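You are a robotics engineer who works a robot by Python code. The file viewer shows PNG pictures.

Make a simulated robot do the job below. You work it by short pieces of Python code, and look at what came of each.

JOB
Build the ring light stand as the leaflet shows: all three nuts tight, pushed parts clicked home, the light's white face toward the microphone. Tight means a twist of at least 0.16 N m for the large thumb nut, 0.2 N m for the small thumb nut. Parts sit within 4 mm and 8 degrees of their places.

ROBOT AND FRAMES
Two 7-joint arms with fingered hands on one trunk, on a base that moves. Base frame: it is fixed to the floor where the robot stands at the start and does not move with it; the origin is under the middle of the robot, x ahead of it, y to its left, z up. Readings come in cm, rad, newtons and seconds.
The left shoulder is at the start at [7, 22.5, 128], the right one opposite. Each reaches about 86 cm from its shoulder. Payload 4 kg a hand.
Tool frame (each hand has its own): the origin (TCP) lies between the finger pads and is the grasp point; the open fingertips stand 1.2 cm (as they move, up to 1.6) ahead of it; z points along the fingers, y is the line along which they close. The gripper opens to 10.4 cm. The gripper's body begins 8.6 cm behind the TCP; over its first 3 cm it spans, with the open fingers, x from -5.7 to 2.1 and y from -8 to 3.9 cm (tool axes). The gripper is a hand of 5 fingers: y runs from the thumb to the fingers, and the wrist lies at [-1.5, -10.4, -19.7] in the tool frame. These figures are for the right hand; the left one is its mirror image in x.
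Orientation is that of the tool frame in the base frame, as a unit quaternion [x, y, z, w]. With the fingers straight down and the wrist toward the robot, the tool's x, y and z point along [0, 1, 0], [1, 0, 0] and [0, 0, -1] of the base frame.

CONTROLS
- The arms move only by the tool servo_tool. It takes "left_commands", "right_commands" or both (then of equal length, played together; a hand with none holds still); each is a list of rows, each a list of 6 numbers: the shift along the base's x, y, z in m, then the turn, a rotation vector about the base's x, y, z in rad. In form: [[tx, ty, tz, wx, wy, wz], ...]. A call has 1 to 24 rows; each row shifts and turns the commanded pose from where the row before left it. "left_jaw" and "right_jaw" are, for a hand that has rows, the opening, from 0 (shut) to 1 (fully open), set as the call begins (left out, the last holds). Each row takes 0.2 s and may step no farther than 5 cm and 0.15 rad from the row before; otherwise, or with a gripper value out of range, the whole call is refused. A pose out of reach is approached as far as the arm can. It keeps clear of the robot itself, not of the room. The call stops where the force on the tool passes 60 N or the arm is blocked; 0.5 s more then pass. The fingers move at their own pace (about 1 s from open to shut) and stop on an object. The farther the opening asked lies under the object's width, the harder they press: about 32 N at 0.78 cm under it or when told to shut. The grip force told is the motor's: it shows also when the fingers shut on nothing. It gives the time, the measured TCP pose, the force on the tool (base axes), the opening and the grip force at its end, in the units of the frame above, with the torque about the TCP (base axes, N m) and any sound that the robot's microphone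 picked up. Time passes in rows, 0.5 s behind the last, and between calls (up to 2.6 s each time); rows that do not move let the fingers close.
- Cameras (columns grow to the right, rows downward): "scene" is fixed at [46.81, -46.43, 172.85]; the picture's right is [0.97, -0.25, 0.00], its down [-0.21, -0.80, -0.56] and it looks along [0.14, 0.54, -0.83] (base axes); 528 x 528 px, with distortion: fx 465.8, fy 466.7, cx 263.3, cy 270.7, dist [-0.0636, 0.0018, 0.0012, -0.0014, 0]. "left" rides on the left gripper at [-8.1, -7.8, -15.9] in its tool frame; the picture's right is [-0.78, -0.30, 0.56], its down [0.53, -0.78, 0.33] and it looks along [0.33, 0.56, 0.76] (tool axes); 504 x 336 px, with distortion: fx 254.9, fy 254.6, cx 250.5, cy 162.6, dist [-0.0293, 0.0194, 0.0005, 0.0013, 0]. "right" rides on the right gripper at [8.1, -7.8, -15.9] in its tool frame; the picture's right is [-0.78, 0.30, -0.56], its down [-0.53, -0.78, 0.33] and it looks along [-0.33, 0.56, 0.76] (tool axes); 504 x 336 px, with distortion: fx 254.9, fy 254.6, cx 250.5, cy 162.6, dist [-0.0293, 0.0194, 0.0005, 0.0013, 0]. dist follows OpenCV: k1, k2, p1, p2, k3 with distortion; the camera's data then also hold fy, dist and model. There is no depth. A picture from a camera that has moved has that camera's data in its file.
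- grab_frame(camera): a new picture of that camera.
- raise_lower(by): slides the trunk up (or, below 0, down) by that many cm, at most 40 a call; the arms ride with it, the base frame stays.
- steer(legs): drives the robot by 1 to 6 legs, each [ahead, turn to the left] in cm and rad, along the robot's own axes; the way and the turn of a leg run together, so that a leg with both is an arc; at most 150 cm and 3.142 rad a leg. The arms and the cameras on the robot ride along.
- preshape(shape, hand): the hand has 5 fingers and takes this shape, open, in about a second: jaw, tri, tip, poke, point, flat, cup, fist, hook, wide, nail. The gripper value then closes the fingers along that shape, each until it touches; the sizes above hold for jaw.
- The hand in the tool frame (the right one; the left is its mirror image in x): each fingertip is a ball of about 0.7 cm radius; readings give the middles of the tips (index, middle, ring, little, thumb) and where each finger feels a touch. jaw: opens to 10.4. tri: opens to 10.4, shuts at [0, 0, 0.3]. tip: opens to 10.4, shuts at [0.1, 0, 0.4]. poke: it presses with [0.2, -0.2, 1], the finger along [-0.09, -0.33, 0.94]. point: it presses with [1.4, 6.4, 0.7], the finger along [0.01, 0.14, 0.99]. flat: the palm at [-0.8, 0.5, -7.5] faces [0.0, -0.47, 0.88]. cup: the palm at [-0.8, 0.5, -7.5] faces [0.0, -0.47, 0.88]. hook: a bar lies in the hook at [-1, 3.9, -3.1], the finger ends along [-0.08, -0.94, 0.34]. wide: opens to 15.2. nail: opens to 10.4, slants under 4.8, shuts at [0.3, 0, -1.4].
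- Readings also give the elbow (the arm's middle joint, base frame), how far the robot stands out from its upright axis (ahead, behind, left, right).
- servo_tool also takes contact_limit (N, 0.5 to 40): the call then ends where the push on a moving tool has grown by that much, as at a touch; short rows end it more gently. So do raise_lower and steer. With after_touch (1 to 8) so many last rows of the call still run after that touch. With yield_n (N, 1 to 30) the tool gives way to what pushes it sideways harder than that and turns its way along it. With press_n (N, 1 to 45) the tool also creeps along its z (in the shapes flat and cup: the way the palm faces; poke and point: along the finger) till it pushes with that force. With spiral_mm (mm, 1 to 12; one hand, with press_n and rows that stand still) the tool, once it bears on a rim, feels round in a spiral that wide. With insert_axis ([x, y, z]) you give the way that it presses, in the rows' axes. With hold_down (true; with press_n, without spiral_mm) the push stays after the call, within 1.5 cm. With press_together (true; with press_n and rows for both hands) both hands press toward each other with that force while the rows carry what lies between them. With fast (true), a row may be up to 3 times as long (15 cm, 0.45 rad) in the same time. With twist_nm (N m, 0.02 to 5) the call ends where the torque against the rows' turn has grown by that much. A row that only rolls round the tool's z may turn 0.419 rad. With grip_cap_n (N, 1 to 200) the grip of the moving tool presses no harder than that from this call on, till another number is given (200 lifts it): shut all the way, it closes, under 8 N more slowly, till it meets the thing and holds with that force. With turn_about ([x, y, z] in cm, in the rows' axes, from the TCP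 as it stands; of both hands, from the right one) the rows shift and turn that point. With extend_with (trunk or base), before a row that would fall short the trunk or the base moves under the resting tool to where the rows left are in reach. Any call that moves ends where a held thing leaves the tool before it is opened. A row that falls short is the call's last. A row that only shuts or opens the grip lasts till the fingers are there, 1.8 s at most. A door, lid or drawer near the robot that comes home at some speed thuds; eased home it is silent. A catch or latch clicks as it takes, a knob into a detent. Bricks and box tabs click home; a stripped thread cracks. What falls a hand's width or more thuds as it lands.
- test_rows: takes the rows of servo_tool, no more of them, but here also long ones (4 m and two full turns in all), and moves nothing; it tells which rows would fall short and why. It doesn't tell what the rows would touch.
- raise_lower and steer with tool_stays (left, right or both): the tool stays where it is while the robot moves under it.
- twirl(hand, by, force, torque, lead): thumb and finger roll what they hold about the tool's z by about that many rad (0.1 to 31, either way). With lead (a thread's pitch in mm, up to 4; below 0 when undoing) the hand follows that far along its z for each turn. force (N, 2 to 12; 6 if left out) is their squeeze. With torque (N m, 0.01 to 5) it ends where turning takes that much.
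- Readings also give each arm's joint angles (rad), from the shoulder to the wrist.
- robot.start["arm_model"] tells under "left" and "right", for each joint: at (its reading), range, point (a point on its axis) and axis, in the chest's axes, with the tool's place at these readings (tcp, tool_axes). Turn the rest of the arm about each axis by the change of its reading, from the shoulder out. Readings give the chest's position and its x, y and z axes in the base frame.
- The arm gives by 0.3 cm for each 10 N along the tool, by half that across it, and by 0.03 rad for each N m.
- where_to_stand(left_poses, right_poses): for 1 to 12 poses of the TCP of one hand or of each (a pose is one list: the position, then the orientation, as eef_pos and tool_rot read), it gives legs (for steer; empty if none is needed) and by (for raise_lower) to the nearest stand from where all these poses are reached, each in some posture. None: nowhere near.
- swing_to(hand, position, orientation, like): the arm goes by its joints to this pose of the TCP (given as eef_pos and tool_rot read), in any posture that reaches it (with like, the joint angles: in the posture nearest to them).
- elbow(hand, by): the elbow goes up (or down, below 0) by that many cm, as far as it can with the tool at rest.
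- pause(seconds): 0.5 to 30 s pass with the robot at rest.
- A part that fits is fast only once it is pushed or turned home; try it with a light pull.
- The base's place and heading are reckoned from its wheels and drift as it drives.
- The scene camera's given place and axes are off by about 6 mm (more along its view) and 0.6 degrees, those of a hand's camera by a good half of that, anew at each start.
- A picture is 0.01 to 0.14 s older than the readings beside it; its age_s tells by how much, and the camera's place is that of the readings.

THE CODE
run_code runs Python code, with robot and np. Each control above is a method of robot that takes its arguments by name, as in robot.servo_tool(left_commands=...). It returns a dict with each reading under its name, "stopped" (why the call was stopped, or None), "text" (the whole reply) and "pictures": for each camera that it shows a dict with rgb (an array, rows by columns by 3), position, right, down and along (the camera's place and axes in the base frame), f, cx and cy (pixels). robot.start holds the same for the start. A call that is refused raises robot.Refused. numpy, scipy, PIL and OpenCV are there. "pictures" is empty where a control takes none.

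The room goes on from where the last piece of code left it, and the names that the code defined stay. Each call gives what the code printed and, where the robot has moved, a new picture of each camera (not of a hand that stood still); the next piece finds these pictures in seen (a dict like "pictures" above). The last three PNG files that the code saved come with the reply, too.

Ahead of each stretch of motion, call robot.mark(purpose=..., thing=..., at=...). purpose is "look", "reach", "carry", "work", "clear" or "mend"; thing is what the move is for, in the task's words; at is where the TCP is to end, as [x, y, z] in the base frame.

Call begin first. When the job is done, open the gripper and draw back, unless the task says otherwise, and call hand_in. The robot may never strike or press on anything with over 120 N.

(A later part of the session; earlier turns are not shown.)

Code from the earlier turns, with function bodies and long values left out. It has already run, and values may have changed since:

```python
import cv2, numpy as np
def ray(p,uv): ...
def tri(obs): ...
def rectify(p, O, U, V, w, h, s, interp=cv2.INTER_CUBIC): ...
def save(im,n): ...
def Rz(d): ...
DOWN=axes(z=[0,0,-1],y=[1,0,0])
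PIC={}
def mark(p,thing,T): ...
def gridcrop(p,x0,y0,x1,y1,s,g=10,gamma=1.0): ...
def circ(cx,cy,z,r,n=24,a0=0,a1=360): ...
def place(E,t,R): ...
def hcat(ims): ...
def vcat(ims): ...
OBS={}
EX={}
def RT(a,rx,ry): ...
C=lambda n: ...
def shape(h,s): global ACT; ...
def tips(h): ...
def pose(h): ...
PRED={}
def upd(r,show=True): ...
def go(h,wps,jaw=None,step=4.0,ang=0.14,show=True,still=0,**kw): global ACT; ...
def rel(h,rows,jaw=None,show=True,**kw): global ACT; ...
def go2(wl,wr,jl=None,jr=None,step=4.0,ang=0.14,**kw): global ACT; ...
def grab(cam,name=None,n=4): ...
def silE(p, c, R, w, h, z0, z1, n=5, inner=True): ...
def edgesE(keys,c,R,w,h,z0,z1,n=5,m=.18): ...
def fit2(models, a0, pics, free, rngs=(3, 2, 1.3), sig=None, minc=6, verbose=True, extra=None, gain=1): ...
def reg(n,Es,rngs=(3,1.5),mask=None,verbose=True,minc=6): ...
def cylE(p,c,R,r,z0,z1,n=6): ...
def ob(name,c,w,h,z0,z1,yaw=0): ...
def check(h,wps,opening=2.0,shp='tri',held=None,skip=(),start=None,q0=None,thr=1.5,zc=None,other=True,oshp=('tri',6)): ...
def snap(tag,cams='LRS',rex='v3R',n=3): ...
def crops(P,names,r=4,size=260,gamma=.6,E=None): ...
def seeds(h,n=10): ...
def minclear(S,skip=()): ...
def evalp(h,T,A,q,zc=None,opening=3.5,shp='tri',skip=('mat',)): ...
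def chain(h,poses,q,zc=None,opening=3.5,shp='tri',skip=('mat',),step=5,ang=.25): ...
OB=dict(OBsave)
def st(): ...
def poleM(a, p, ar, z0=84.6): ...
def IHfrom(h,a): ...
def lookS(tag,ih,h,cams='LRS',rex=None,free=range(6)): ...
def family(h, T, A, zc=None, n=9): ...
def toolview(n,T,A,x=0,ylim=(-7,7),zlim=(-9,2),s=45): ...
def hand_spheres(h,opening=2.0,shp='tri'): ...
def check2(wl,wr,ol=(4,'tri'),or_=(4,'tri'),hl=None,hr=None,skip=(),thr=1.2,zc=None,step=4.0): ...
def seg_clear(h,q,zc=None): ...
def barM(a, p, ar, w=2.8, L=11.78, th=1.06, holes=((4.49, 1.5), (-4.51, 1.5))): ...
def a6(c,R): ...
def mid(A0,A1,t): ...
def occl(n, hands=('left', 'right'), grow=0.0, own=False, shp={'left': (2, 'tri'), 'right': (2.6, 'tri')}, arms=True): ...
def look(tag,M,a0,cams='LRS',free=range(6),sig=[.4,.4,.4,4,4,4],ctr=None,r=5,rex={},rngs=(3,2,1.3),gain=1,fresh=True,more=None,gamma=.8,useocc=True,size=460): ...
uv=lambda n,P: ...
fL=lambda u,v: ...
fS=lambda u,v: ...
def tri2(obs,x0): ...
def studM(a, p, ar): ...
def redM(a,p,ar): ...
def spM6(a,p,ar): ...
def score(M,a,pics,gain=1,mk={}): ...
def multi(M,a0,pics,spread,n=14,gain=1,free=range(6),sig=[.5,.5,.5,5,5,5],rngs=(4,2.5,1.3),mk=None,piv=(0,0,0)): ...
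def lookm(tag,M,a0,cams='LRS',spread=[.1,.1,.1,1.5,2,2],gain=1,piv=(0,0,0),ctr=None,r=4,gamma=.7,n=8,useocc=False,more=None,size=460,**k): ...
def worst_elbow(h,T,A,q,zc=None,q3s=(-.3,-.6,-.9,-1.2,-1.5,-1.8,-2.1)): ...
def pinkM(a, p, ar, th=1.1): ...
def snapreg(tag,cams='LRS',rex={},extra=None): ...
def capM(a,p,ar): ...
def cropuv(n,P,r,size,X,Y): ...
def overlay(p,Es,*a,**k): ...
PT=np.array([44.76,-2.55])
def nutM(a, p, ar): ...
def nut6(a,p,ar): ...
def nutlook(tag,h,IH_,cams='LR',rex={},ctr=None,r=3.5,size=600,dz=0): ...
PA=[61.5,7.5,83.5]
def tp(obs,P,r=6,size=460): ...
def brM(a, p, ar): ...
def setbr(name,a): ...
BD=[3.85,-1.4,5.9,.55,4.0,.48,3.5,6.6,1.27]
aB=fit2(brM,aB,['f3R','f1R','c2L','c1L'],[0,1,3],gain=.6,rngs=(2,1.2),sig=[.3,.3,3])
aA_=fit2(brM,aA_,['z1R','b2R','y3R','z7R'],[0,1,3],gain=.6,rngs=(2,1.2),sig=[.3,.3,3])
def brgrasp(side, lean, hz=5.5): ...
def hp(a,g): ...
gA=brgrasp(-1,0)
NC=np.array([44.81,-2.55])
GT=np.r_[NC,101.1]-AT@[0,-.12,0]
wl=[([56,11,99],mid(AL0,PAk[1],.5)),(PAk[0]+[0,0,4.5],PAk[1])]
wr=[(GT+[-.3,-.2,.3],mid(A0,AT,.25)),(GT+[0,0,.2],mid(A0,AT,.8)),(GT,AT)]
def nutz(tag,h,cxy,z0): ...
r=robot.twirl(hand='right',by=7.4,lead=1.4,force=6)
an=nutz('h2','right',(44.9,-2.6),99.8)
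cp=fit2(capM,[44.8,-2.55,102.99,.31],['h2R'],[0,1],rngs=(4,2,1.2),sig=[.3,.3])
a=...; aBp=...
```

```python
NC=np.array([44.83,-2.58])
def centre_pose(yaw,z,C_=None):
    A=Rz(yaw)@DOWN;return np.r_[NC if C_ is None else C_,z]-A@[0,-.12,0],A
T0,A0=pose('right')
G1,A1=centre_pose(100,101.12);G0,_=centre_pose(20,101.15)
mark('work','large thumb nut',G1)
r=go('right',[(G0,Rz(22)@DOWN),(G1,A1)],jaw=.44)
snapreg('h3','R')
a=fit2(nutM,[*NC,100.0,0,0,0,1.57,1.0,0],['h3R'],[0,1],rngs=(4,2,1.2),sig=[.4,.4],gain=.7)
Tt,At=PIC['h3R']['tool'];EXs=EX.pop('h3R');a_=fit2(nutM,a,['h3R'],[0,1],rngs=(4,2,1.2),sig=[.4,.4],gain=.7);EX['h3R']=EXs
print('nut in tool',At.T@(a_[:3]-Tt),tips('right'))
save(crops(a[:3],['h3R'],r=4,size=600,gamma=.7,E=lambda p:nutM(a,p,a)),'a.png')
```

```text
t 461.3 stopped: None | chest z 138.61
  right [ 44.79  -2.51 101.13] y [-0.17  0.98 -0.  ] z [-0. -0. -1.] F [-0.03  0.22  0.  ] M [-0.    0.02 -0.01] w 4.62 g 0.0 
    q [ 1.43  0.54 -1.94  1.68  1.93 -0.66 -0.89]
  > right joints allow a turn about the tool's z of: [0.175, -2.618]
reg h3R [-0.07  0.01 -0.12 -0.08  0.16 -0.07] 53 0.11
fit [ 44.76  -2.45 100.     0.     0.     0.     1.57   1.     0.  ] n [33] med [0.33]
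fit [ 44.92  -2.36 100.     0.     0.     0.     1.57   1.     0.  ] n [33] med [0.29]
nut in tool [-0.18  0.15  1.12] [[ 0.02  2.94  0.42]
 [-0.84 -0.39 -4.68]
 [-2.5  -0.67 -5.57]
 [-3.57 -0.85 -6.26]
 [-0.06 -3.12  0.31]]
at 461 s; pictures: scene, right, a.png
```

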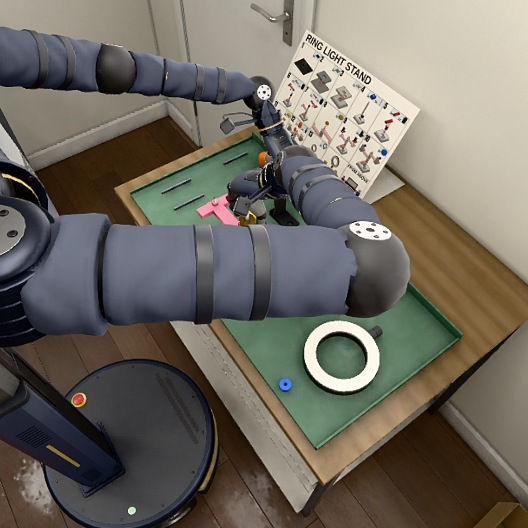

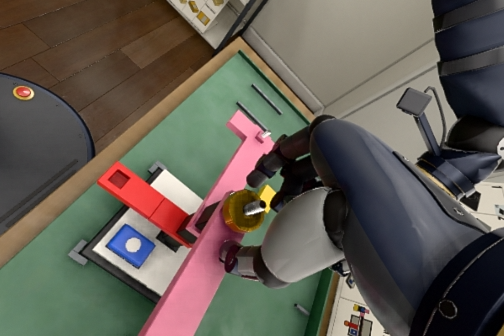

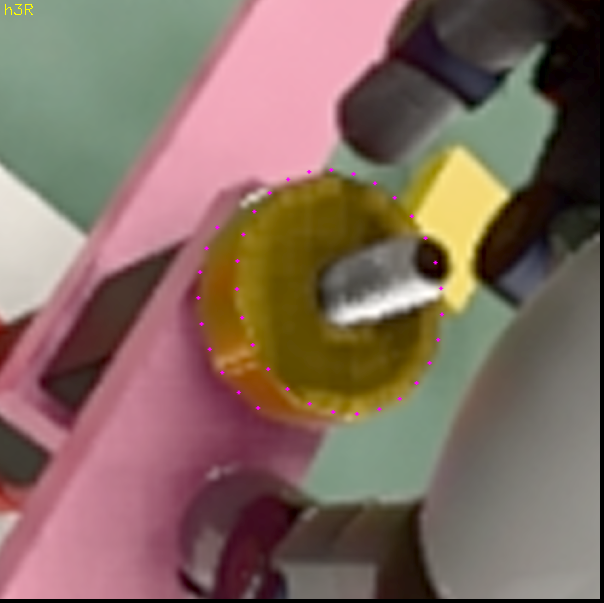

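```python
T,A=pose('right');d=A@[-.17,.24,0]
r=rel('right',[[d[0],d[1],-.03]],jaw=.37,show=False)
r=rel('right',[[0,0,0]],jaw=0.0,grip_cap_n=12)
T,A=pose('right')
r=rel('right',[[0,0,-.005,0,0,-.14]]*7,turn_about=A@[0,-.12,0],twist_nm=.2)
print(tips('right'))
```

```text
t 463.4 stopped: None | chest z 138.62
  right [ 44.9   -2.32 101.07] y [-0.17  0.99 -0.  ] z [-0. -0. -1.] F [ 0.37 -0.45  0.  ] M [ 0.01 -0.03 -0.01] w 2.4 g 11.9 
    q [ 1.43  0.53 -1.93  1.67  1.93 -0.66 -0.89]
  > left_mean force: [0.13, -0.05, -0.06]
  > right_mean force: [0.23, 0.12, -0.09]
  > right_touch: [[0.01, 1.32, 0.4], -, -, -, [0.04, -1.63, 0.25]]
  > right joints allow a turn about the tool's z of: [0.175, -2.618]
t 464.9 stopped: stopped in row 4 (right hand): the torque grew by the amount asked; the commanded pose is now the measured one | chest z 138.9
  right [ 45.    -2.29 101.06] y [ 0.25  0.97 -0.01] z [-0.   -0.01 -1.  ] F [ 1.62 -1.97  0.5 ] M [-0.02  0.02  0.24] w 2.38 g 11.9 
    q [ 1.54  0.54 -2.12  1.84  1.3  -0.4   0.11]
  > right_touch: [[0.0, 1.29, 0.35], -, -, -, [-0.31, -1.76, 0.28]]
  > right joints allow a turn about the tool's z of: [0.0, 0.0]
  > stopped in row 4 (right hand): the torque grew by the amount asked; the commanded pose is now the measured one
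[[ 0.04  1.72  0.42]
 [-0.84 -0.16 -5.78]
 [-2.5  -0.44 -6.62]
 [-3.72 -0.54 -7.03]
 [-0.48 -2.2   0.31]]
at 465 s; pictures: scene, right
```

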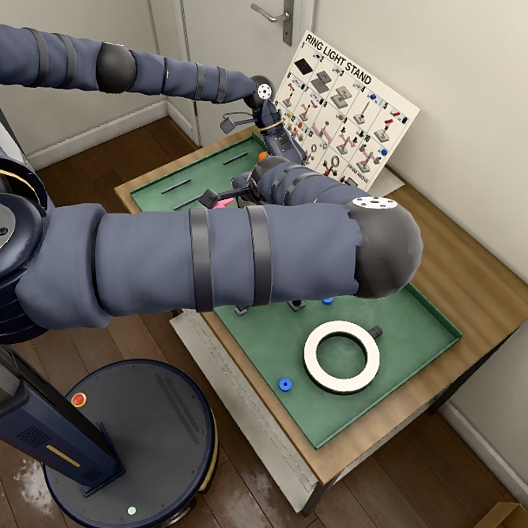

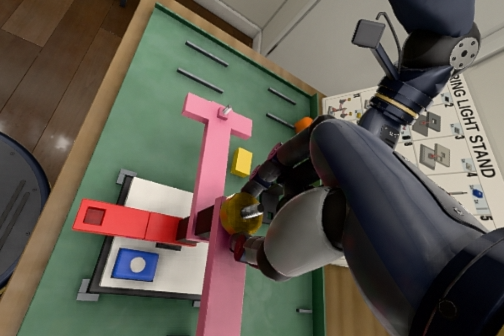

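```python
snapreg('h4','RS')
print('before nut');b0=multi(pinkM,[44.8,-2.55,98.45,181,2,0],['g1S','g4R','g7R','g7L'],[0,0,.15,1,1.5,1],n=5,free=[2,3,4,5],sig=[.5,4,4,4])
print('after g9');b1=multi(pinkM,[44.8,-2.55,98.45,181,2,0],['g9R','h1R','g9L'],[0,0,.15,1,1.5,1],n=5,free=[2,3,4,5],sig=[.5,4,4,4])
print('now');b2=multi(pinkM,[44.8,-2.55,98.45,181,2,0],['h2R','h3R','h4R'],[0,0,.15,1,1.5,1],n=8,free=[2,3,4,5],sig=[.5,4,4,4])
print('lower pink now');b3=multi(pinkM,[44.8,-2.55,93.3,1.5,-1,0],['h2R','h3R','h4R'],[0,0,.15,1,1.5,1],n=5,free=[2,3,4,5],sig=[.5,4,4,4])
print('red now');b4=multi(redM,[44.75,-2.53,87.9,91.5,0,0],['h2R','h3R','h4R'],[0,0,.15,1,1.5,1],n=5,free=[2,3,4,5],sig=[.5,4,4,4])
print('nut');a=fit2(nutM,[*NC,99.9,0,0,0,1.57,1.0,0],['h2R','h3R','h4R'],[0,1,2],rngs=(4,2,1.2),sig=[.2,.2,.5],gain=.7)
save(hcat([overlay(C(n),[pinkM(b2,C(n),b2),pinkM(b3,C(n),b3),redM(b4,C(n),b4)],2,box=(30,70,380,336),gamma=.8) for n in('h2R','h4R')]),'a.png')
```

```text
reg h4R [-0.05  0.06 -0.04  0.11  0.11 -0.04] 59 0.1
before nut
158.1 [ 44.8   -2.55  98.56 182.26   3.69   0.84]
158.1 [ 44.8   -2.55  98.56 182.27   3.72   0.8 ]
158.1 [ 44.8   -2.55  98.56 182.27   3.72   0.81]
158.1 [ 44.8   -2.55  98.56 182.27   3.74   0.79]
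after g9
59.3 [ 44.8   -2.55  98.48 182.9    2.49   0.22]
58.3 [ 44.8   -2.55  98.46 182.93   2.42   0.09]
58.3 [ 44.8   -2.55  98.46 182.93   2.43   0.09]
49.2 [ 44.8   -2.55  98.46 180.69   2.44   2.12]
now
67.5 [ 44.8   -2.55  98.56 182.36   3.     0.7 ]
67.5 [ 44.8   -2.55  98.56 182.36   3.     0.69]
67.2 [ 44.8   -2.55  98.56 182.36   3.02   0.67]
67.2 [ 44.8   -2.55  98.56 182.36   3.02   0.65]
lower pink now
163.3 [44.8  -2.55 93.27  2.3  -0.06  0.59]
162.6 [44.8  -2.55 93.28  2.31 -0.1   0.56]
162.6 [44.8  -2.55 93.27  2.3  -0.07  0.56]
162.4 [44.8  -2.55 93.26  2.3   0.01  0.6 ]
red now
139.0 [44.75 -2.53 87.99 91.97 -1.17  0.66]
138.7 [44.75 -2.53 87.98 91.96 -1.05  0.77]
138.7 [44.75 -2.53 87.98 91.96 -1.03  0.76]
138.7 [44.75 -2.53 87.98 91.96 -1.03  0.77]
nut
fit [ 44.71  -2.55 100.19   0.     0.     0.     1.57   1.     0.  ] n [27, 32, 32] med [0.28, 0.4, 0.42]
at 465 s; pictures: a.png
```

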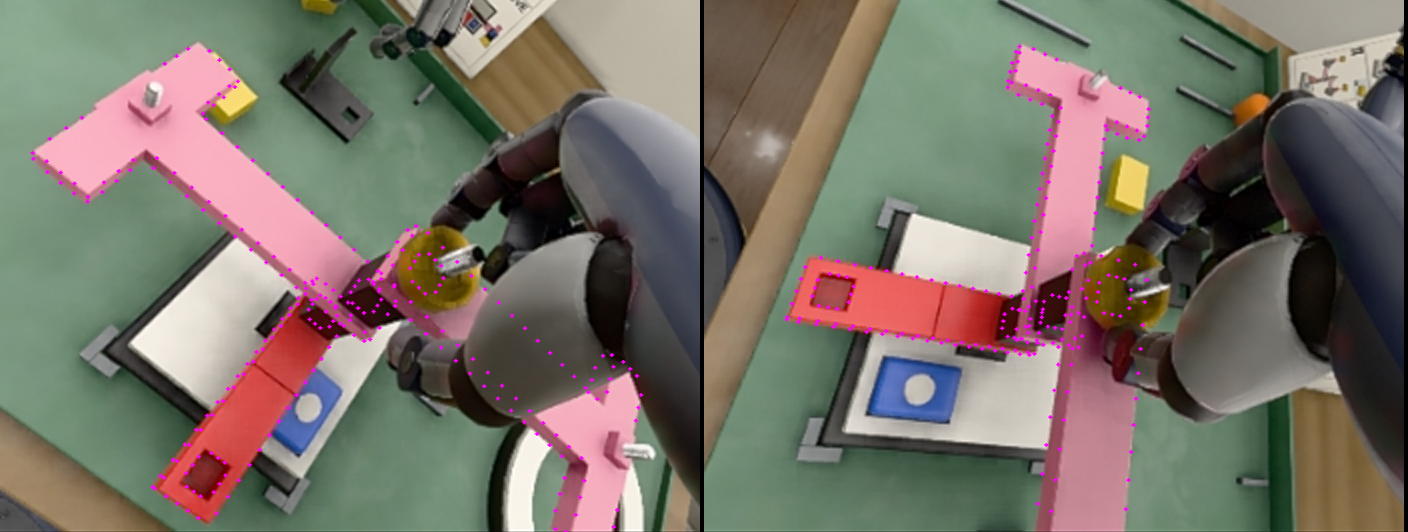

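```python
aAp=b3.copy();aBp=b2.copy()
def pegM(a,p,ar):
    # x,y,z of the arm's top under the peg, yaw,rx,ry, peg w, peg h, stud r, stud top
    R=RT(*a[3:6]);Rr=RT(*ar[3:6]);k=[kk for kk in silE(p,ar[:3],Rr,ar[6],ar[6],0,ar[7],inner=True)]
    E=[edgesE([kk],a[:3],R,a[6],a[6],0,a[7],n=(3 if kk[0]<2 else 1),m=(.22 if kk[0]<2 else .5)) for kk in k]
    E.append(cylE(p,a[:3],R,a[8],a[7]+.3,a[9]-.1,n=5));E.append(place(circ(0,0,a[9],a[8]*.92,10),a[:3],R));return np.vstack(E)
cL=aAp[:3]+RT(*aAp[3:6])@[0,12.52,1.1];cR=aBp[:3]+RT(*aBp[3:6])@[0,12.52,1.1];print(cL,cR)
save(vcat([crops(cL+[0,0,.8],['h2R','h4R','e4R','f8L','g1S'],r=2,size=275,gamma=1.3),crops(cR+[0,0,.8],['h2R','h1R','g7L','g7R','g1S'],r=2,size=275,gamma=1.3)]),'a.png')
pl=fit2(pegM,np.r_[cL,2.2,0,0,1.15,.5,.3,2.0],['h2R','h4R','e4R','f8L'],[0,1,6,7,8,9],rngs=(3,2,1.2),sig=[.3,.3,.1,.2,.1,.5])
save(crops(cL+[0,0,.8],['h2R','h4R','e4R','f8L'],r=2,size=340,gamma=1.3,E=lambda p:pegM(pl,p,pl)),'b.png')
```

```text
[44.31  9.96 94.36] [ 45.33 -15.1   98.99]
fit [44.34  9.99 94.36  2.2   0.    0.    1.17  0.54  0.22  1.91] n [36, 35, 36, 9] med [0.27, 0.38, 0.23, 0.67]
at 465 s; pictures: a.png, b.png
```

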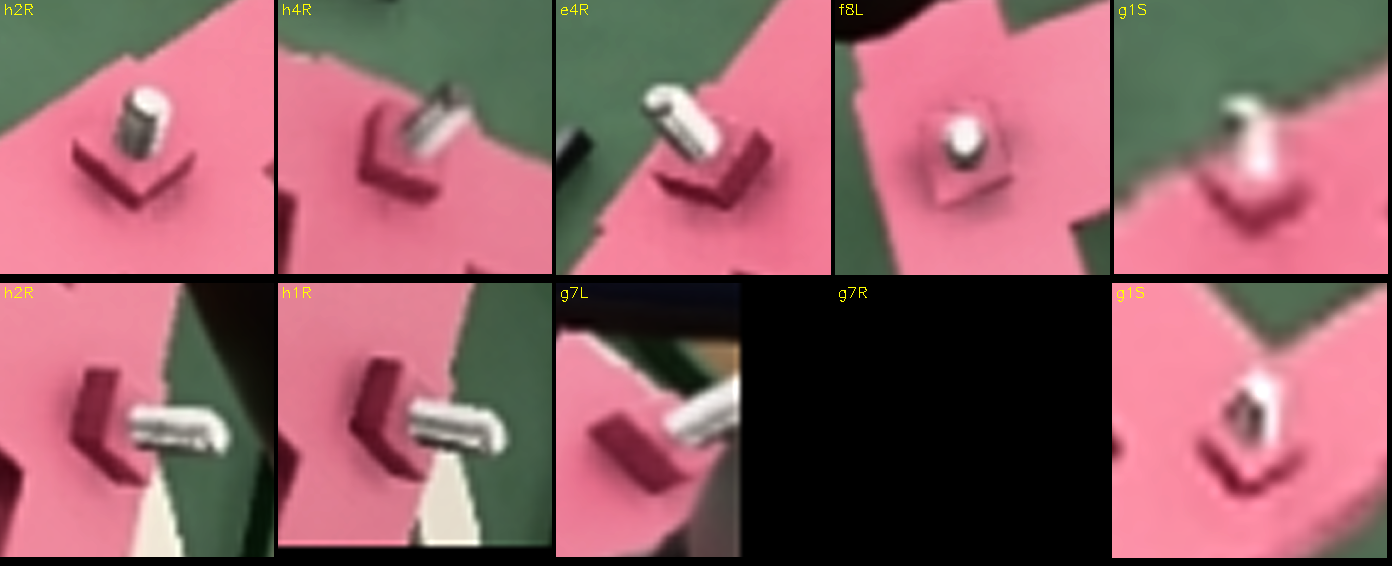

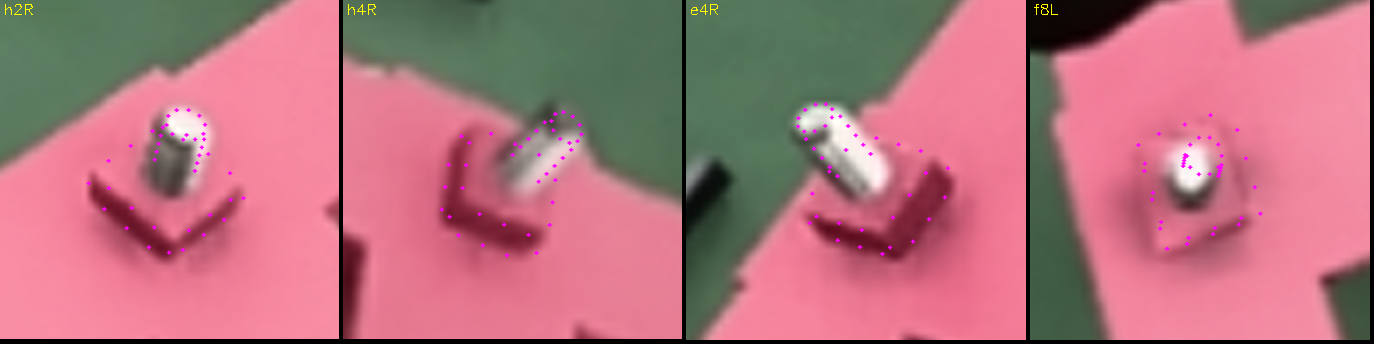

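```python
ob('studL',pl[:2],1.2,1.2,94,96.3);ob('studR',cR[:2],1.2,1.2,98.5,101);ob('pinkRT',cR[:2],8.45,2.43,97.7,99.1,2.3);ob('pinkR',(45.05,-8.5),2.84,14.8,97.8,99.7,2.3);ob('pinkLT',pl[:2],8.45,2.43,93.1,94.4,2.2);ob('pinkL',(44.55,3.4),2.84,14.8,93.1,94.4,2.2);ob('nutL',PT,3.1,3.1,99.6,101.1)
EXs=EX.pop('h1L');aA_=fit2(brM,aA_,['h1L'],[0,1,3],gain=.6,rngs=(4,2,1.2),sig=[.3,.3,3]);EX['h1L']=EXs
PAk=hp(aA_,gA);gB=brgrasp(1,-15);PBk=hp(aB,gB);print(PAk[0],PBk[0])
T0,A0=pose('right')
w1=[(T0,A0),(T0+[0,0,4.5],A0,2.3)]
w2=[([58,-13,103],mid(A0,PBk[1],.6)),(PBk[0]+[0,0,9],PBk[1])]
q=check('right',w1+w2,5,'tri',thr=1.5,oshp=('tri',3))
check('right',[PBk],3,start=(PBk[0]+[0,0,4.5],PBk[1]),q0=q,zc=134.4,thr=3,other=False)
check('left',[PAk],3,start=(PAk[0]+[0,0,.1],PAk[1]),zc=134.4,thr=2,other=False)
save(crops(PA,['h1L'],r=6,size=500,gamma=.5,E=lambda p:brM(aA_,p,aA_)),'a.png')
```

```text
fit [61.98  4.39 80.76  3.98  0.    0.  ] n [74] med [0.26]
[61.69  8.52 86.61] [ 68.31 -18.39  86.6 ]
right n 19 ik err 0.00 q [ 1.31  0.37 -1.92  1.11  0.72 -0.92  1.18] margin 0.44 j 3 other arm 11.7 elbow [ 37.52 -32.55 130.04]
    pinkR 0.3 at 0 [-0.0, -3.2, 0.3]
    nutL 0.5 at 0 [-0.0, -3.2, 0.3]
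right n 3 ik err 0.00 q [ 1.22  0.3  -1.93  0.96  0.69 -0.84  1.2 ] margin 0.63 j 3 other arm 99.0 elbow [ 37.18 -30.53 122.75]
    backwall 2.0 at 2 [0.9, 2.1, 0.4]
    brBu 1.1 at 2 [-0.0, -2.2, 0.3]
left n 1 ik err 0.00 q [ 1.    0.24 -1.22  0.64  1.75 -1.04 -1.41] margin 0.61 j 4 other arm 99.0 elbow [ 34.94  28.4  117.29]
    brAu 1.0 at 0 [0.0, -2.2, 0.3]
at 465 s; pictures: a.png
```

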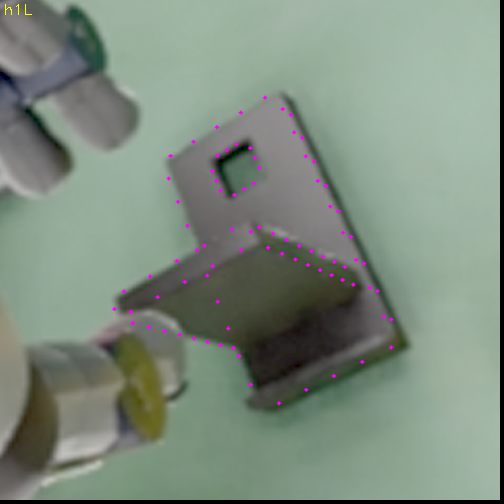

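```python
gA=brgrasp(-1,0,5.2);PAk=hp(aA_,gA);gB=brgrasp(1,-15,5.2);PBk=hp(aB,gB)
mark('clear','large thumb nut',w1[1][0])
r=go('right',w1,jaw=.48,show=False)
mark('reach','bracket',PBk[0]+[0,0,4.5])
shape('right','tri')
r=go2([(PAk[0]+[0,0,4.8],PAk[1])],[w2[0],(PBk[0]+[0,0,9.3],PBk[1])],jr=.3,jl=.25)
mark('reach','bracket',PAk[0])
ACT={'left','right'}
for h in ACT:PRED[h]=(pose(h)[0]+[0,0,-4.8],pose(h)[1])
r=robot.raise_lower(by=-4.8);upd(r)
snapreg('i1')
EXs=EX.pop('i1L');aA_=fit2(brM,aA_,['i1L'],[0,1,3],gain=.6,rngs=(4,2,1.2),sig=[.3,.3,3]);EX['i1L']=EXs
T,A=PIC['i1L']['tool'];print('upright centre in tool',A.T@(aA_[:3]+Rz(aA_[3])@[0,4.24,5.2]-T),tips('left'))
save(hcat([crops(PA,['i1L'],r=6,size=500,gamma=.5,E=lambda p:brM(aA_,p,aA_)),gridcrop(PIC['i1S'],190,180,320,300,5)]),'a.png')
```

```text
right tri w 10.24 tips [[0.78, 5.95, 0.28], [-0.92, 5.54, 0.53], [-2.48, -0.69, -5.53], [-3.57, -0.88, -6.16], [-0.05, -5.97, 0.26]]
t 470.5 stopped: None | chest z 138.35
  left [61.66  8.5  91.12] y [ 0.07 -1.   -0.  ] z [-0.  0. -1.] F [-0.56  0.2   0.1 ] M [ 0.    0.01 -0.04] w 2.55 g 0.0 
    q [ 1.    0.26 -1.23  0.68  1.75 -1.03 -1.38]
  right [ 68.75 -18.36  95.76] y [ 1.   -0.01 -0.01] z [-0.01 -0.26 -0.97] F [0.29 0.21 0.  ] M [-0.02 -0.02  0.  ] w 3.05 g 0.2 
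    q [ 1.32  0.35 -1.91  1.09  0.75 -0.93  1.15]
  > left joints allow a turn about the tool's z of: [0.175, -2.967]
  > right joints allow a turn about the tool's z of: [1.047, -0.524]
t 471.7 stopped: None | chest z 133.52
  left [61.61  8.52 86.33] y [ 0.07 -1.   -0.  ] z [-0.  0. -1.] F [ 0.53 -0.3   1.7 ] M [ 0.02 -0.02 -0.01] w 2.55 g 0.0 
    q [ 1.    0.26 -1.23  0.68  1.75 -1.04 -1.38]
  right [ 68.71 -18.35  91.  ] y [ 1.   -0.01 -0.  ] z [-0.01 -0.26 -0.97] F [0.12 0.91 0.4 ] M [ 0.02 -0.02 -0.01] w 3.05 g 0.1 
    q [ 1.33  0.35 -1.93  1.1   0.76 -0.92  1.17]
reg i1L [-0.    0.03  0.03 -0.02  0.14  0.01] 52 0.19
numpy/_core/fromnumeric.py:3860: RuntimeWarning: Mean of empty slice.
  return _methods._mean(a, axis=axis, dtype=dtype,
numpy/_core/_methods.py:144: RuntimeWarning: invalid value encountered in scalar divide
  ret = ret.dtype.type(ret / rcount)
reg i1R [0. 0. 0. 0. 0. 0.] 0 nan
fit [61.88  4.42 80.76  3.79  0.    0.  ] n [64] med [0.29]
upright centre in tool [ 0.02 -0.12  0.36] [[-0.81  2.    0.4 ]
 [ 0.88  1.89  0.38]
 [ 2.43 -0.66 -5.44]
 [ 3.72 -0.8  -6.2 ]
 [ 0.07 -2.05  0.28]]
at 472 s; pictures: scene, right, left, a.png
```

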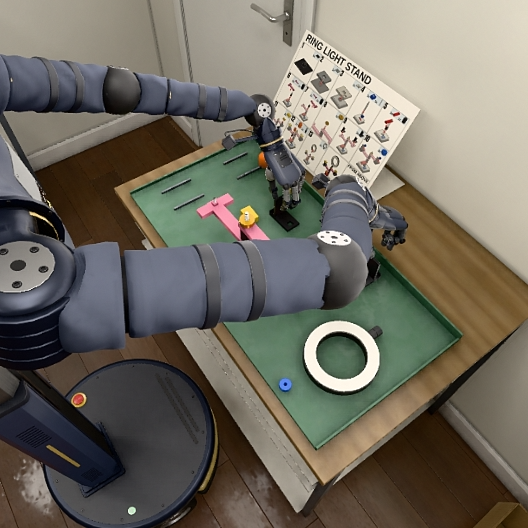

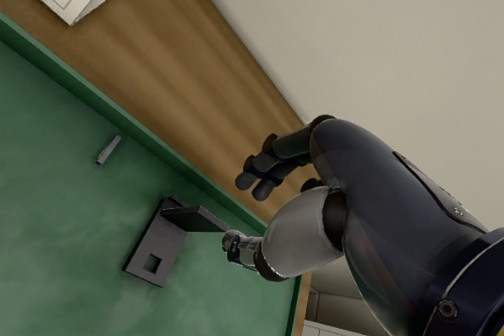

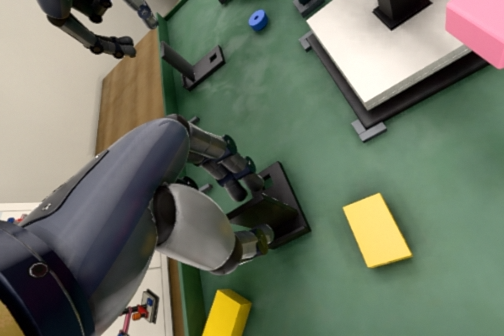

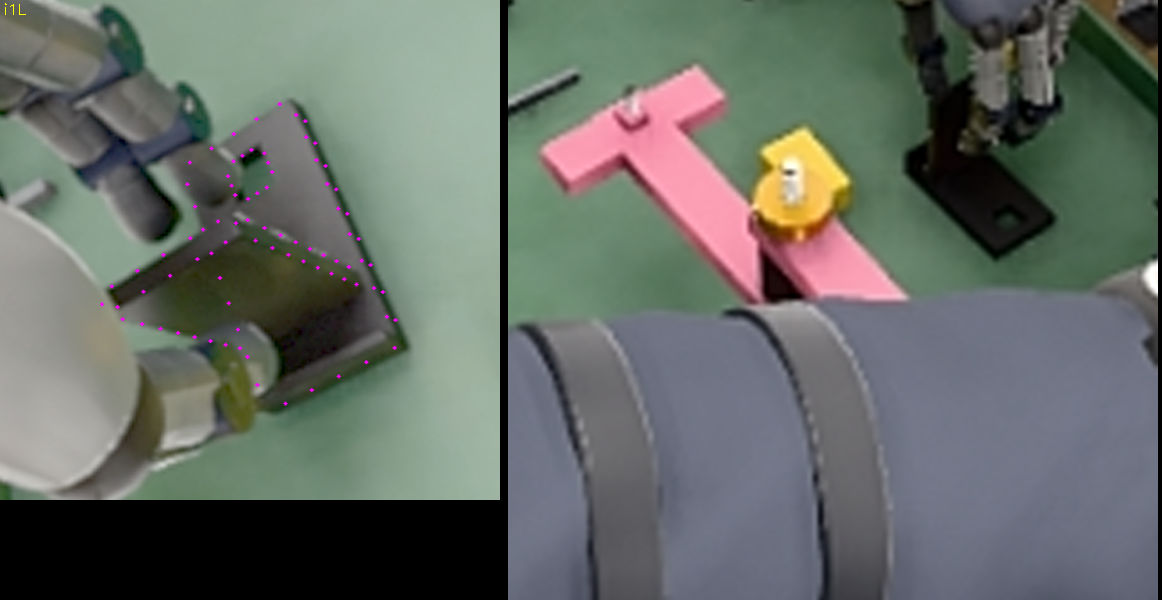

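```python
import inspect
for h in ('left','right'):
    try:
        T,A=pose(h); print(h,T.round(2)); print(A.round(3))
    except Exception as e: print(e)
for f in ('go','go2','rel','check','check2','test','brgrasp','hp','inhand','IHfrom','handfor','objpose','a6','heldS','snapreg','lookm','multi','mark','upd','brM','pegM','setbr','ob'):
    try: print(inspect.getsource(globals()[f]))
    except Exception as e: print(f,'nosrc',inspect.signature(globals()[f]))
```

```text
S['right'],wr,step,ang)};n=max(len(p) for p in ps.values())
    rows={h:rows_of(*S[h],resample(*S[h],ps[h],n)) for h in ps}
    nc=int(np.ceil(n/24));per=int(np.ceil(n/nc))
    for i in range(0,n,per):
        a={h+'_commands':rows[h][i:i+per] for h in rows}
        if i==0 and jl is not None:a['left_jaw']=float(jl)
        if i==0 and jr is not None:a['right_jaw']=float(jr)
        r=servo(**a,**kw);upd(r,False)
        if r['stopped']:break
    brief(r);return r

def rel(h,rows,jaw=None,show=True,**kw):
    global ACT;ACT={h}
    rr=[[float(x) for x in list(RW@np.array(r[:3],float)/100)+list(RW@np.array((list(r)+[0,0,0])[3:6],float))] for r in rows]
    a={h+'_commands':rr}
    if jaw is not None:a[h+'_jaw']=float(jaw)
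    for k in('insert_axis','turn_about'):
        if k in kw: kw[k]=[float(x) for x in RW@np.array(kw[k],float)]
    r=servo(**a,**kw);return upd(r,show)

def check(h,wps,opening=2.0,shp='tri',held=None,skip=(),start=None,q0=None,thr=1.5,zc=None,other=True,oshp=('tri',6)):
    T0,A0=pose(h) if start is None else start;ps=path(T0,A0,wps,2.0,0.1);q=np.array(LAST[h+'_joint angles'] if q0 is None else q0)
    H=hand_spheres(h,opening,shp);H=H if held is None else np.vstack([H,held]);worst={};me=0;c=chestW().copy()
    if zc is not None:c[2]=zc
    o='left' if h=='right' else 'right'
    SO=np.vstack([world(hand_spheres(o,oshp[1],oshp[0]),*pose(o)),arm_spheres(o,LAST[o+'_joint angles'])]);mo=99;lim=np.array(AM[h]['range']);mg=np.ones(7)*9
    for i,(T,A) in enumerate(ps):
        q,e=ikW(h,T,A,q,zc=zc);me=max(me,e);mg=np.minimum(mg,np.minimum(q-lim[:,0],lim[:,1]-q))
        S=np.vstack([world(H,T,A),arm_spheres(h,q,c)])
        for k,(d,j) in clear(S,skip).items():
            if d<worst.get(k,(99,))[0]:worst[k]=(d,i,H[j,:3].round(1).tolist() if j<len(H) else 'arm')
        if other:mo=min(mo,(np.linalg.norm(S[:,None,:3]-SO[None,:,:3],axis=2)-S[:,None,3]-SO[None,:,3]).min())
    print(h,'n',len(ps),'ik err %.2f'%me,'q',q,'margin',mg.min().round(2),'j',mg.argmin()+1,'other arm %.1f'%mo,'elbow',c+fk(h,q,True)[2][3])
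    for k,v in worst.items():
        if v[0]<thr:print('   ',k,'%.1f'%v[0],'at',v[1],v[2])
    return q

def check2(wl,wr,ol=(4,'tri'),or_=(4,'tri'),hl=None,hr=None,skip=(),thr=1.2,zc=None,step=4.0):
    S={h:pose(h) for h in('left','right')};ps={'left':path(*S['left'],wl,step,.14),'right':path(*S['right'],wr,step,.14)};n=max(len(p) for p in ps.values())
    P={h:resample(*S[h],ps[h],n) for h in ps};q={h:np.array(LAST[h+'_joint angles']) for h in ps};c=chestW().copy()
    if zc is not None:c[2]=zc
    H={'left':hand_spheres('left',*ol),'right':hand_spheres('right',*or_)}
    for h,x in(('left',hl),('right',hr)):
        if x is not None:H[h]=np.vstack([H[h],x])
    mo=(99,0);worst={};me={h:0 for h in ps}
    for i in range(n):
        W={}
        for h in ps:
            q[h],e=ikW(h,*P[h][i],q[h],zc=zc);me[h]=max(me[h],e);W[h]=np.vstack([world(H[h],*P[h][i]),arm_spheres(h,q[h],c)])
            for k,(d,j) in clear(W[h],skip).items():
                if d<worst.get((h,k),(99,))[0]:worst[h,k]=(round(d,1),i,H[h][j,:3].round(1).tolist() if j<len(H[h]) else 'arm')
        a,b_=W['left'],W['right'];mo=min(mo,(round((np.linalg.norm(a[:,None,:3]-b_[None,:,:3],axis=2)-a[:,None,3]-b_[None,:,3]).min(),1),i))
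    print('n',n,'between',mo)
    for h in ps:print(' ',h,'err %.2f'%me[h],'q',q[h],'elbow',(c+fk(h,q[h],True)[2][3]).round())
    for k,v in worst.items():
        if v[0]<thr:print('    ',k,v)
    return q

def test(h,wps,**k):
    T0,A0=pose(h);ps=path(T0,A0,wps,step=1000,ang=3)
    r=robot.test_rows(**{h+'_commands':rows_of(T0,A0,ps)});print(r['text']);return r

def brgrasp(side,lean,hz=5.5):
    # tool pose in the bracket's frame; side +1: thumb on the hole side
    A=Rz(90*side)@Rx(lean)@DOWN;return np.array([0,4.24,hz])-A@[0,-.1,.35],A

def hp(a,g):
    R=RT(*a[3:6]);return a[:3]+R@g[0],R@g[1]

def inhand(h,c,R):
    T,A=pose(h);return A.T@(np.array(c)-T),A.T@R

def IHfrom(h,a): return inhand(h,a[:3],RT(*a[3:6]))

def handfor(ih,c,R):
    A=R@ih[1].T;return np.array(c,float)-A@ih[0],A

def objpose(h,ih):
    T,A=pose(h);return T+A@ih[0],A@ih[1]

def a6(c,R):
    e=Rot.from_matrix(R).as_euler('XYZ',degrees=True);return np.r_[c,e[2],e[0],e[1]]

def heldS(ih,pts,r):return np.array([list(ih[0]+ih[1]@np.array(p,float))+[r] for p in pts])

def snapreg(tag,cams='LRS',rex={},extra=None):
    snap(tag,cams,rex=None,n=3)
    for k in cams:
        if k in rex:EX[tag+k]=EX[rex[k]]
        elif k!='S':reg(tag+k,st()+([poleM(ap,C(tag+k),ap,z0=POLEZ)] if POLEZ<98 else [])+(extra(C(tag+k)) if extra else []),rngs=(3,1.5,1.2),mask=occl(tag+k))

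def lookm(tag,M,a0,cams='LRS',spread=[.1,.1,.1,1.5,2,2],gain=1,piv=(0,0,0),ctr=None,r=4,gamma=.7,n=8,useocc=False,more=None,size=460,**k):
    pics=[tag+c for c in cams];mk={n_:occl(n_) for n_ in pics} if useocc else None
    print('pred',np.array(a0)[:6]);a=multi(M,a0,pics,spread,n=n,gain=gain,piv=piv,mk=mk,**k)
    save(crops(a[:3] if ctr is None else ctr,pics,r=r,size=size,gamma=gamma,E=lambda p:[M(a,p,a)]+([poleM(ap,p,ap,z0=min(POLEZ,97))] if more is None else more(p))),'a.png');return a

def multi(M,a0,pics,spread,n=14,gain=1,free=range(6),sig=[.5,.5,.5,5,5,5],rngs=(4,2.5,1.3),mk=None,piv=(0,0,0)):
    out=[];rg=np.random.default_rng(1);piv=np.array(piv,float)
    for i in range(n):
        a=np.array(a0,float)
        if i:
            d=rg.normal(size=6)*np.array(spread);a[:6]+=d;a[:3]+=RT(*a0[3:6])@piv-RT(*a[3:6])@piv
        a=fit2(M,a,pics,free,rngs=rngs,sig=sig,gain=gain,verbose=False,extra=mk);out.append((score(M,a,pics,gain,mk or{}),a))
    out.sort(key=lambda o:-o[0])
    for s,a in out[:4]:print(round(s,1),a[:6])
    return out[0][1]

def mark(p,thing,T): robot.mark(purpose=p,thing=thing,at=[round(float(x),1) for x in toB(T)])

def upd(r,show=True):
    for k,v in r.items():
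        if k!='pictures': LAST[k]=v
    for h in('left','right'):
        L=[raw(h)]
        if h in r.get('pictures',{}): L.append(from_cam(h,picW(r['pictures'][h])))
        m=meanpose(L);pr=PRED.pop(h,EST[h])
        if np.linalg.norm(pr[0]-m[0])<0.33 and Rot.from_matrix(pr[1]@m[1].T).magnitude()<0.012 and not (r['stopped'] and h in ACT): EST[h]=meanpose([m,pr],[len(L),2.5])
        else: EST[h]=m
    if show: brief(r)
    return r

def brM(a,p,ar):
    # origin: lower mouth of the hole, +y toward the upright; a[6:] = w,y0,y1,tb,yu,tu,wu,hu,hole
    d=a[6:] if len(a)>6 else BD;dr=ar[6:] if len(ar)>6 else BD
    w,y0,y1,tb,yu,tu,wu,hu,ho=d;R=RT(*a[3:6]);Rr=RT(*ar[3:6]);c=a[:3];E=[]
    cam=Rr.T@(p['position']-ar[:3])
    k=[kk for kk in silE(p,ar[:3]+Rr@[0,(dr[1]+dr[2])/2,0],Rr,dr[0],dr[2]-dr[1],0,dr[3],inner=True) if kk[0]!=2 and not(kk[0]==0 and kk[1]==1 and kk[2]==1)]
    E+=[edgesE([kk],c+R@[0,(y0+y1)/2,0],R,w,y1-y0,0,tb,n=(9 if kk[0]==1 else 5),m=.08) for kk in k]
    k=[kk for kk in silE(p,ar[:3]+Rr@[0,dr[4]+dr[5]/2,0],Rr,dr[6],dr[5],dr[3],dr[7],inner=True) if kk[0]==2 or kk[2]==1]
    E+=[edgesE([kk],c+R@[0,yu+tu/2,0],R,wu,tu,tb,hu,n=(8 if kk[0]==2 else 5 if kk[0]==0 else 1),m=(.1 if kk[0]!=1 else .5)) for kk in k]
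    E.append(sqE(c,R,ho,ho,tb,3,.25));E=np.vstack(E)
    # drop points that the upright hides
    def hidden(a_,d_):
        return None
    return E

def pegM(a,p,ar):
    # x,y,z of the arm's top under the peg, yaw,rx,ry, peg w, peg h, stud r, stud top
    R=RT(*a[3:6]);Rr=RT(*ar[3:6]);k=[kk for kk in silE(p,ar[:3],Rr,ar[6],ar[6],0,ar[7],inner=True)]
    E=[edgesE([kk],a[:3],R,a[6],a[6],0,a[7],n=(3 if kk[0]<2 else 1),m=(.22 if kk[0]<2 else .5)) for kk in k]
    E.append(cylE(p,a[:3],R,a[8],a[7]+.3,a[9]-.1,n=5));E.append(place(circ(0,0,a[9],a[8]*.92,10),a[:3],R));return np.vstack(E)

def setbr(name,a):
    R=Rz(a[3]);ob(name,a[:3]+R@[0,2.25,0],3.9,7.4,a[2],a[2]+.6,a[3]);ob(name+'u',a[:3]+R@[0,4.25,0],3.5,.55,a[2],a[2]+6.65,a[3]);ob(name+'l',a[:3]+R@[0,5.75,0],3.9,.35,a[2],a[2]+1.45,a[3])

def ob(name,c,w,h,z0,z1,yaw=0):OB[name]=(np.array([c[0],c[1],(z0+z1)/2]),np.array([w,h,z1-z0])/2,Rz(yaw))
at 472 s; pictures: none, as the robot has not moved
```

```python
for h in ('left','right'):
    T,A=pose(h); print(h,T.round(2)); print(A.round(3))
snap('j0','LRS',rex=None,n=3)
save(hcat([C('j0L')['rgb'],C('j0R')['rgb']]),'a.png')
save(C('j0S')['rgb'],'b.png')
import os,glob
print(os.getcwd(),sorted(glob.glob('*.png'))[:60])
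print(BD, aA_, aB)
```

```text
left [61.61  8.52 86.33]
[[ 1.    0.07 -0.  ]
 [ 0.07 -1.    0.  ]
 [-0.   -0.   -1.  ]]
right [ 68.71 -18.35  91.  ]
[[ 0.01  1.   -0.01]
 [ 0.97 -0.01 -0.26]
 [-0.26 -0.01 -0.97]]
/workdir/runs/start0 ['a.png', 'b.png', 'c.png']
[3.85, -1.4, 5.9, 0.55, 4.0, 0.48, 3.5, 6.6, 1.27] [61.88  4.42 80.76  3.79  0.    0.  ] [ 63.97 -18.41  80.76 -90.94   0.     0.  ]
at 472 s; pictures: a.png, b.png
```

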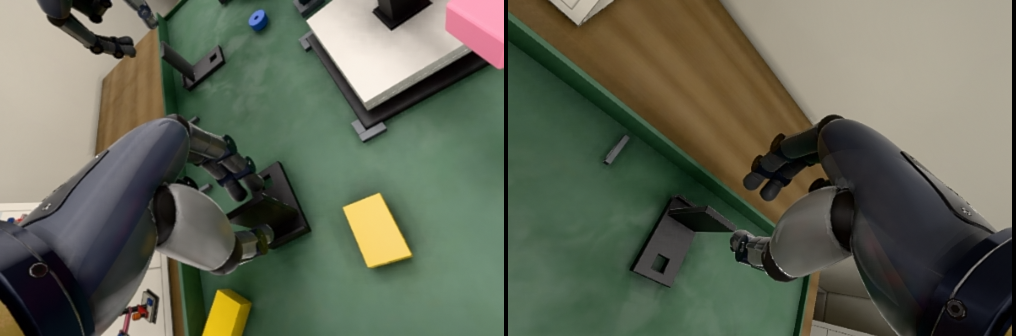

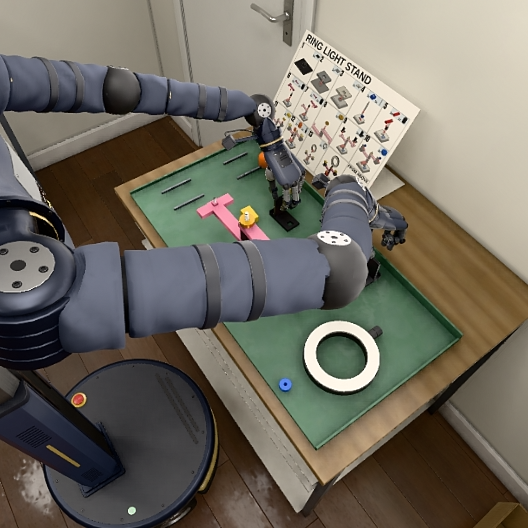

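```python
g=[k for k,v in globals().items() if isinstance(v,dict) and len(v)>20 and not k.startswith('_')]
for k in ('lTL','lTR','lBR'): print(k,OBS[k])
for k in ['leaf0','leaf3','leaf5']: print(OB[k])
Lc=np.array([82,10,93.])
c=[]
for n,p in PIC.items():
    d=Lc-p['position'];z=d@p['along']
    if z>0:
        u=p['cx']+p['f']*(d@p['right'])/z;v=p['cy']+p['f']*(d@p['down'])/z
        H,Wd=p['rgb'].shape[:2]
        if 30<u<Wd-30 and 30<v<H-30: c.append((p['f']/z,n,round(u),round(v)))
c.sort(reverse=True);print(c[:25])
for k in ('im1','im2','im3','im','i1','i2'): print(k,globals()[k].shape)
```

```text
lTL [('s0S', array([306,  29])), ('s0L', array([ 73.2, 139.6]))]
lTR [('s0S', array([420.2, 109.6])), ('s0L', array([168. ,   3.2])), ('s2R', array([303,  36]))]
lBR [('s0S', array([353.3, 213. ])), ('s0L', array([260.4,  85.6])), ('s1R', array([155.42,  74.37])), ('s2R', array([147.5, 240.5]))]
(array([81.2, 20. , 82.7]), array([ 2. , 21. ,  2.2]), array([[1., 0., 0.],
       [0., 1., 0.],
       [0., 0., 1.]]))
(array([88.7, 20. , 89.3]), array([ 2. , 21. ,  8.8]), array([[1., 0., 0.],
       [0., 1., 0.],
       [0., 0., 1.]]))
(array([93.7, 20. , 93.7]), array([ 2. , 21. , 13.2]), array([[1., 0., 0.],
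       [0., 1., 0.],
       [0., 0., 1.]]))
[(np.float64(10.963159998694497), 's2R', 120, 92), (np.float64(10.405830107816966), 'h1L', 75, 306), (np.float64(9.205932933903629), 'c1L', 44, 119), (np.float64(7.4773900304452185), 'c3L', 112, 151), (np.float64(7.21420097260268), 'z4L', 336, 51), (np.float64(7.209201643306256), 'z8L', 336, 51), (np.float64(7.209201643306256), 'z7L', 336, 51), (np.float64(6.1405266076446186), 'h3R', 418, 300), (np.float64(6.137812207667536), 'd5L', 117, 41), (np.float64(6.051567373091334), 'v3L', 82, 31), (np.float64(6.037324640833826), 'a4L', 185, 61), (np.float64(6.035931336541502), 'a5L', 185, 61), (np.float64(6.034962353608712), 'b1L', 185, 61), (np.float64(6.0348540581050445), 'a3L', 185, 61), (np.float64(6.034458835759127), 'a6L', 185, 61), (np.float64(6.034219296642118), 'a2L', 185, 61), (np.float64(6.033922279530914), 'a1L', 185, 61), (np.float64(6.032914639976127), 'z9L', 185, 61), (np.float64(5.924548521007759), 'v5L', 91, 37), (np.float64(5.809329904552359), 'b5L', 118, 57), (np.float64(5.746462448308498), 'e1L', 184, 69), (np.float64(5.7439976334187755), 'e2L', 184, 69), (np.float64(5.743783634793519), 'g5L', 184, 70), (np.float64(5.742282553410332), 'g6L', 184, 70), (np.float64(5.742205080133016), 'e3L', 184, 69)]
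im1 (650, 624, 3)
im2 (575, 690, 3)
im3 (700, 900, 3)
im (336, 504, 3)
i1 (608, 448, 3)
i2 (700, 616, 3)
at 472 s; pictures: none, as the robot has not moved
```

```python
def tri_(k):
    return tri([ (C(n),u) for n,u in OBS[k]]) if False else None
import numpy.linalg as la
def triN(obs):
    A=np.zeros((3,3));b=np.zeros(3)
    for n,u in obs:
        p=C(n);d=ray(p,*u) if len(inspect.signature(ray).parameters)>2 else ray(p,u)
        if isinstance(d,tuple): d=d[1]
        d=d/la.norm(d);M=np.eye(3)-np.outer(d,d);A+=M;b+=M@p['position']
    return la.solve(A,b)
TL,TR,BR=[triN(OBS[k]) for k in('lTL','lTR','lBR')];print(TL,TR,BR)
U=(TR-TL);w=la.norm(U);U/=w;V=(BR-TR);V-=U*(U@V);h=la.norm(V);V/=h;print(w,h)
save(rectify(C('s2R'),TL,U,V,w,h,30),'a.png')
save(rectify(C('z4L'),TL,U,V,w,h,30),'b.png')
save(rectify(C('c1L'),TL,U,V,w,h,30),'c.png')
```

```text
[ 92.56  40.78 106.44] [ 93.02  -1.24 106.4 ] [78.18 -1.35 80.21]
42.01846473693625 30.1026137927599
at 472 s; pictures: a.png, b.png, c.png
```

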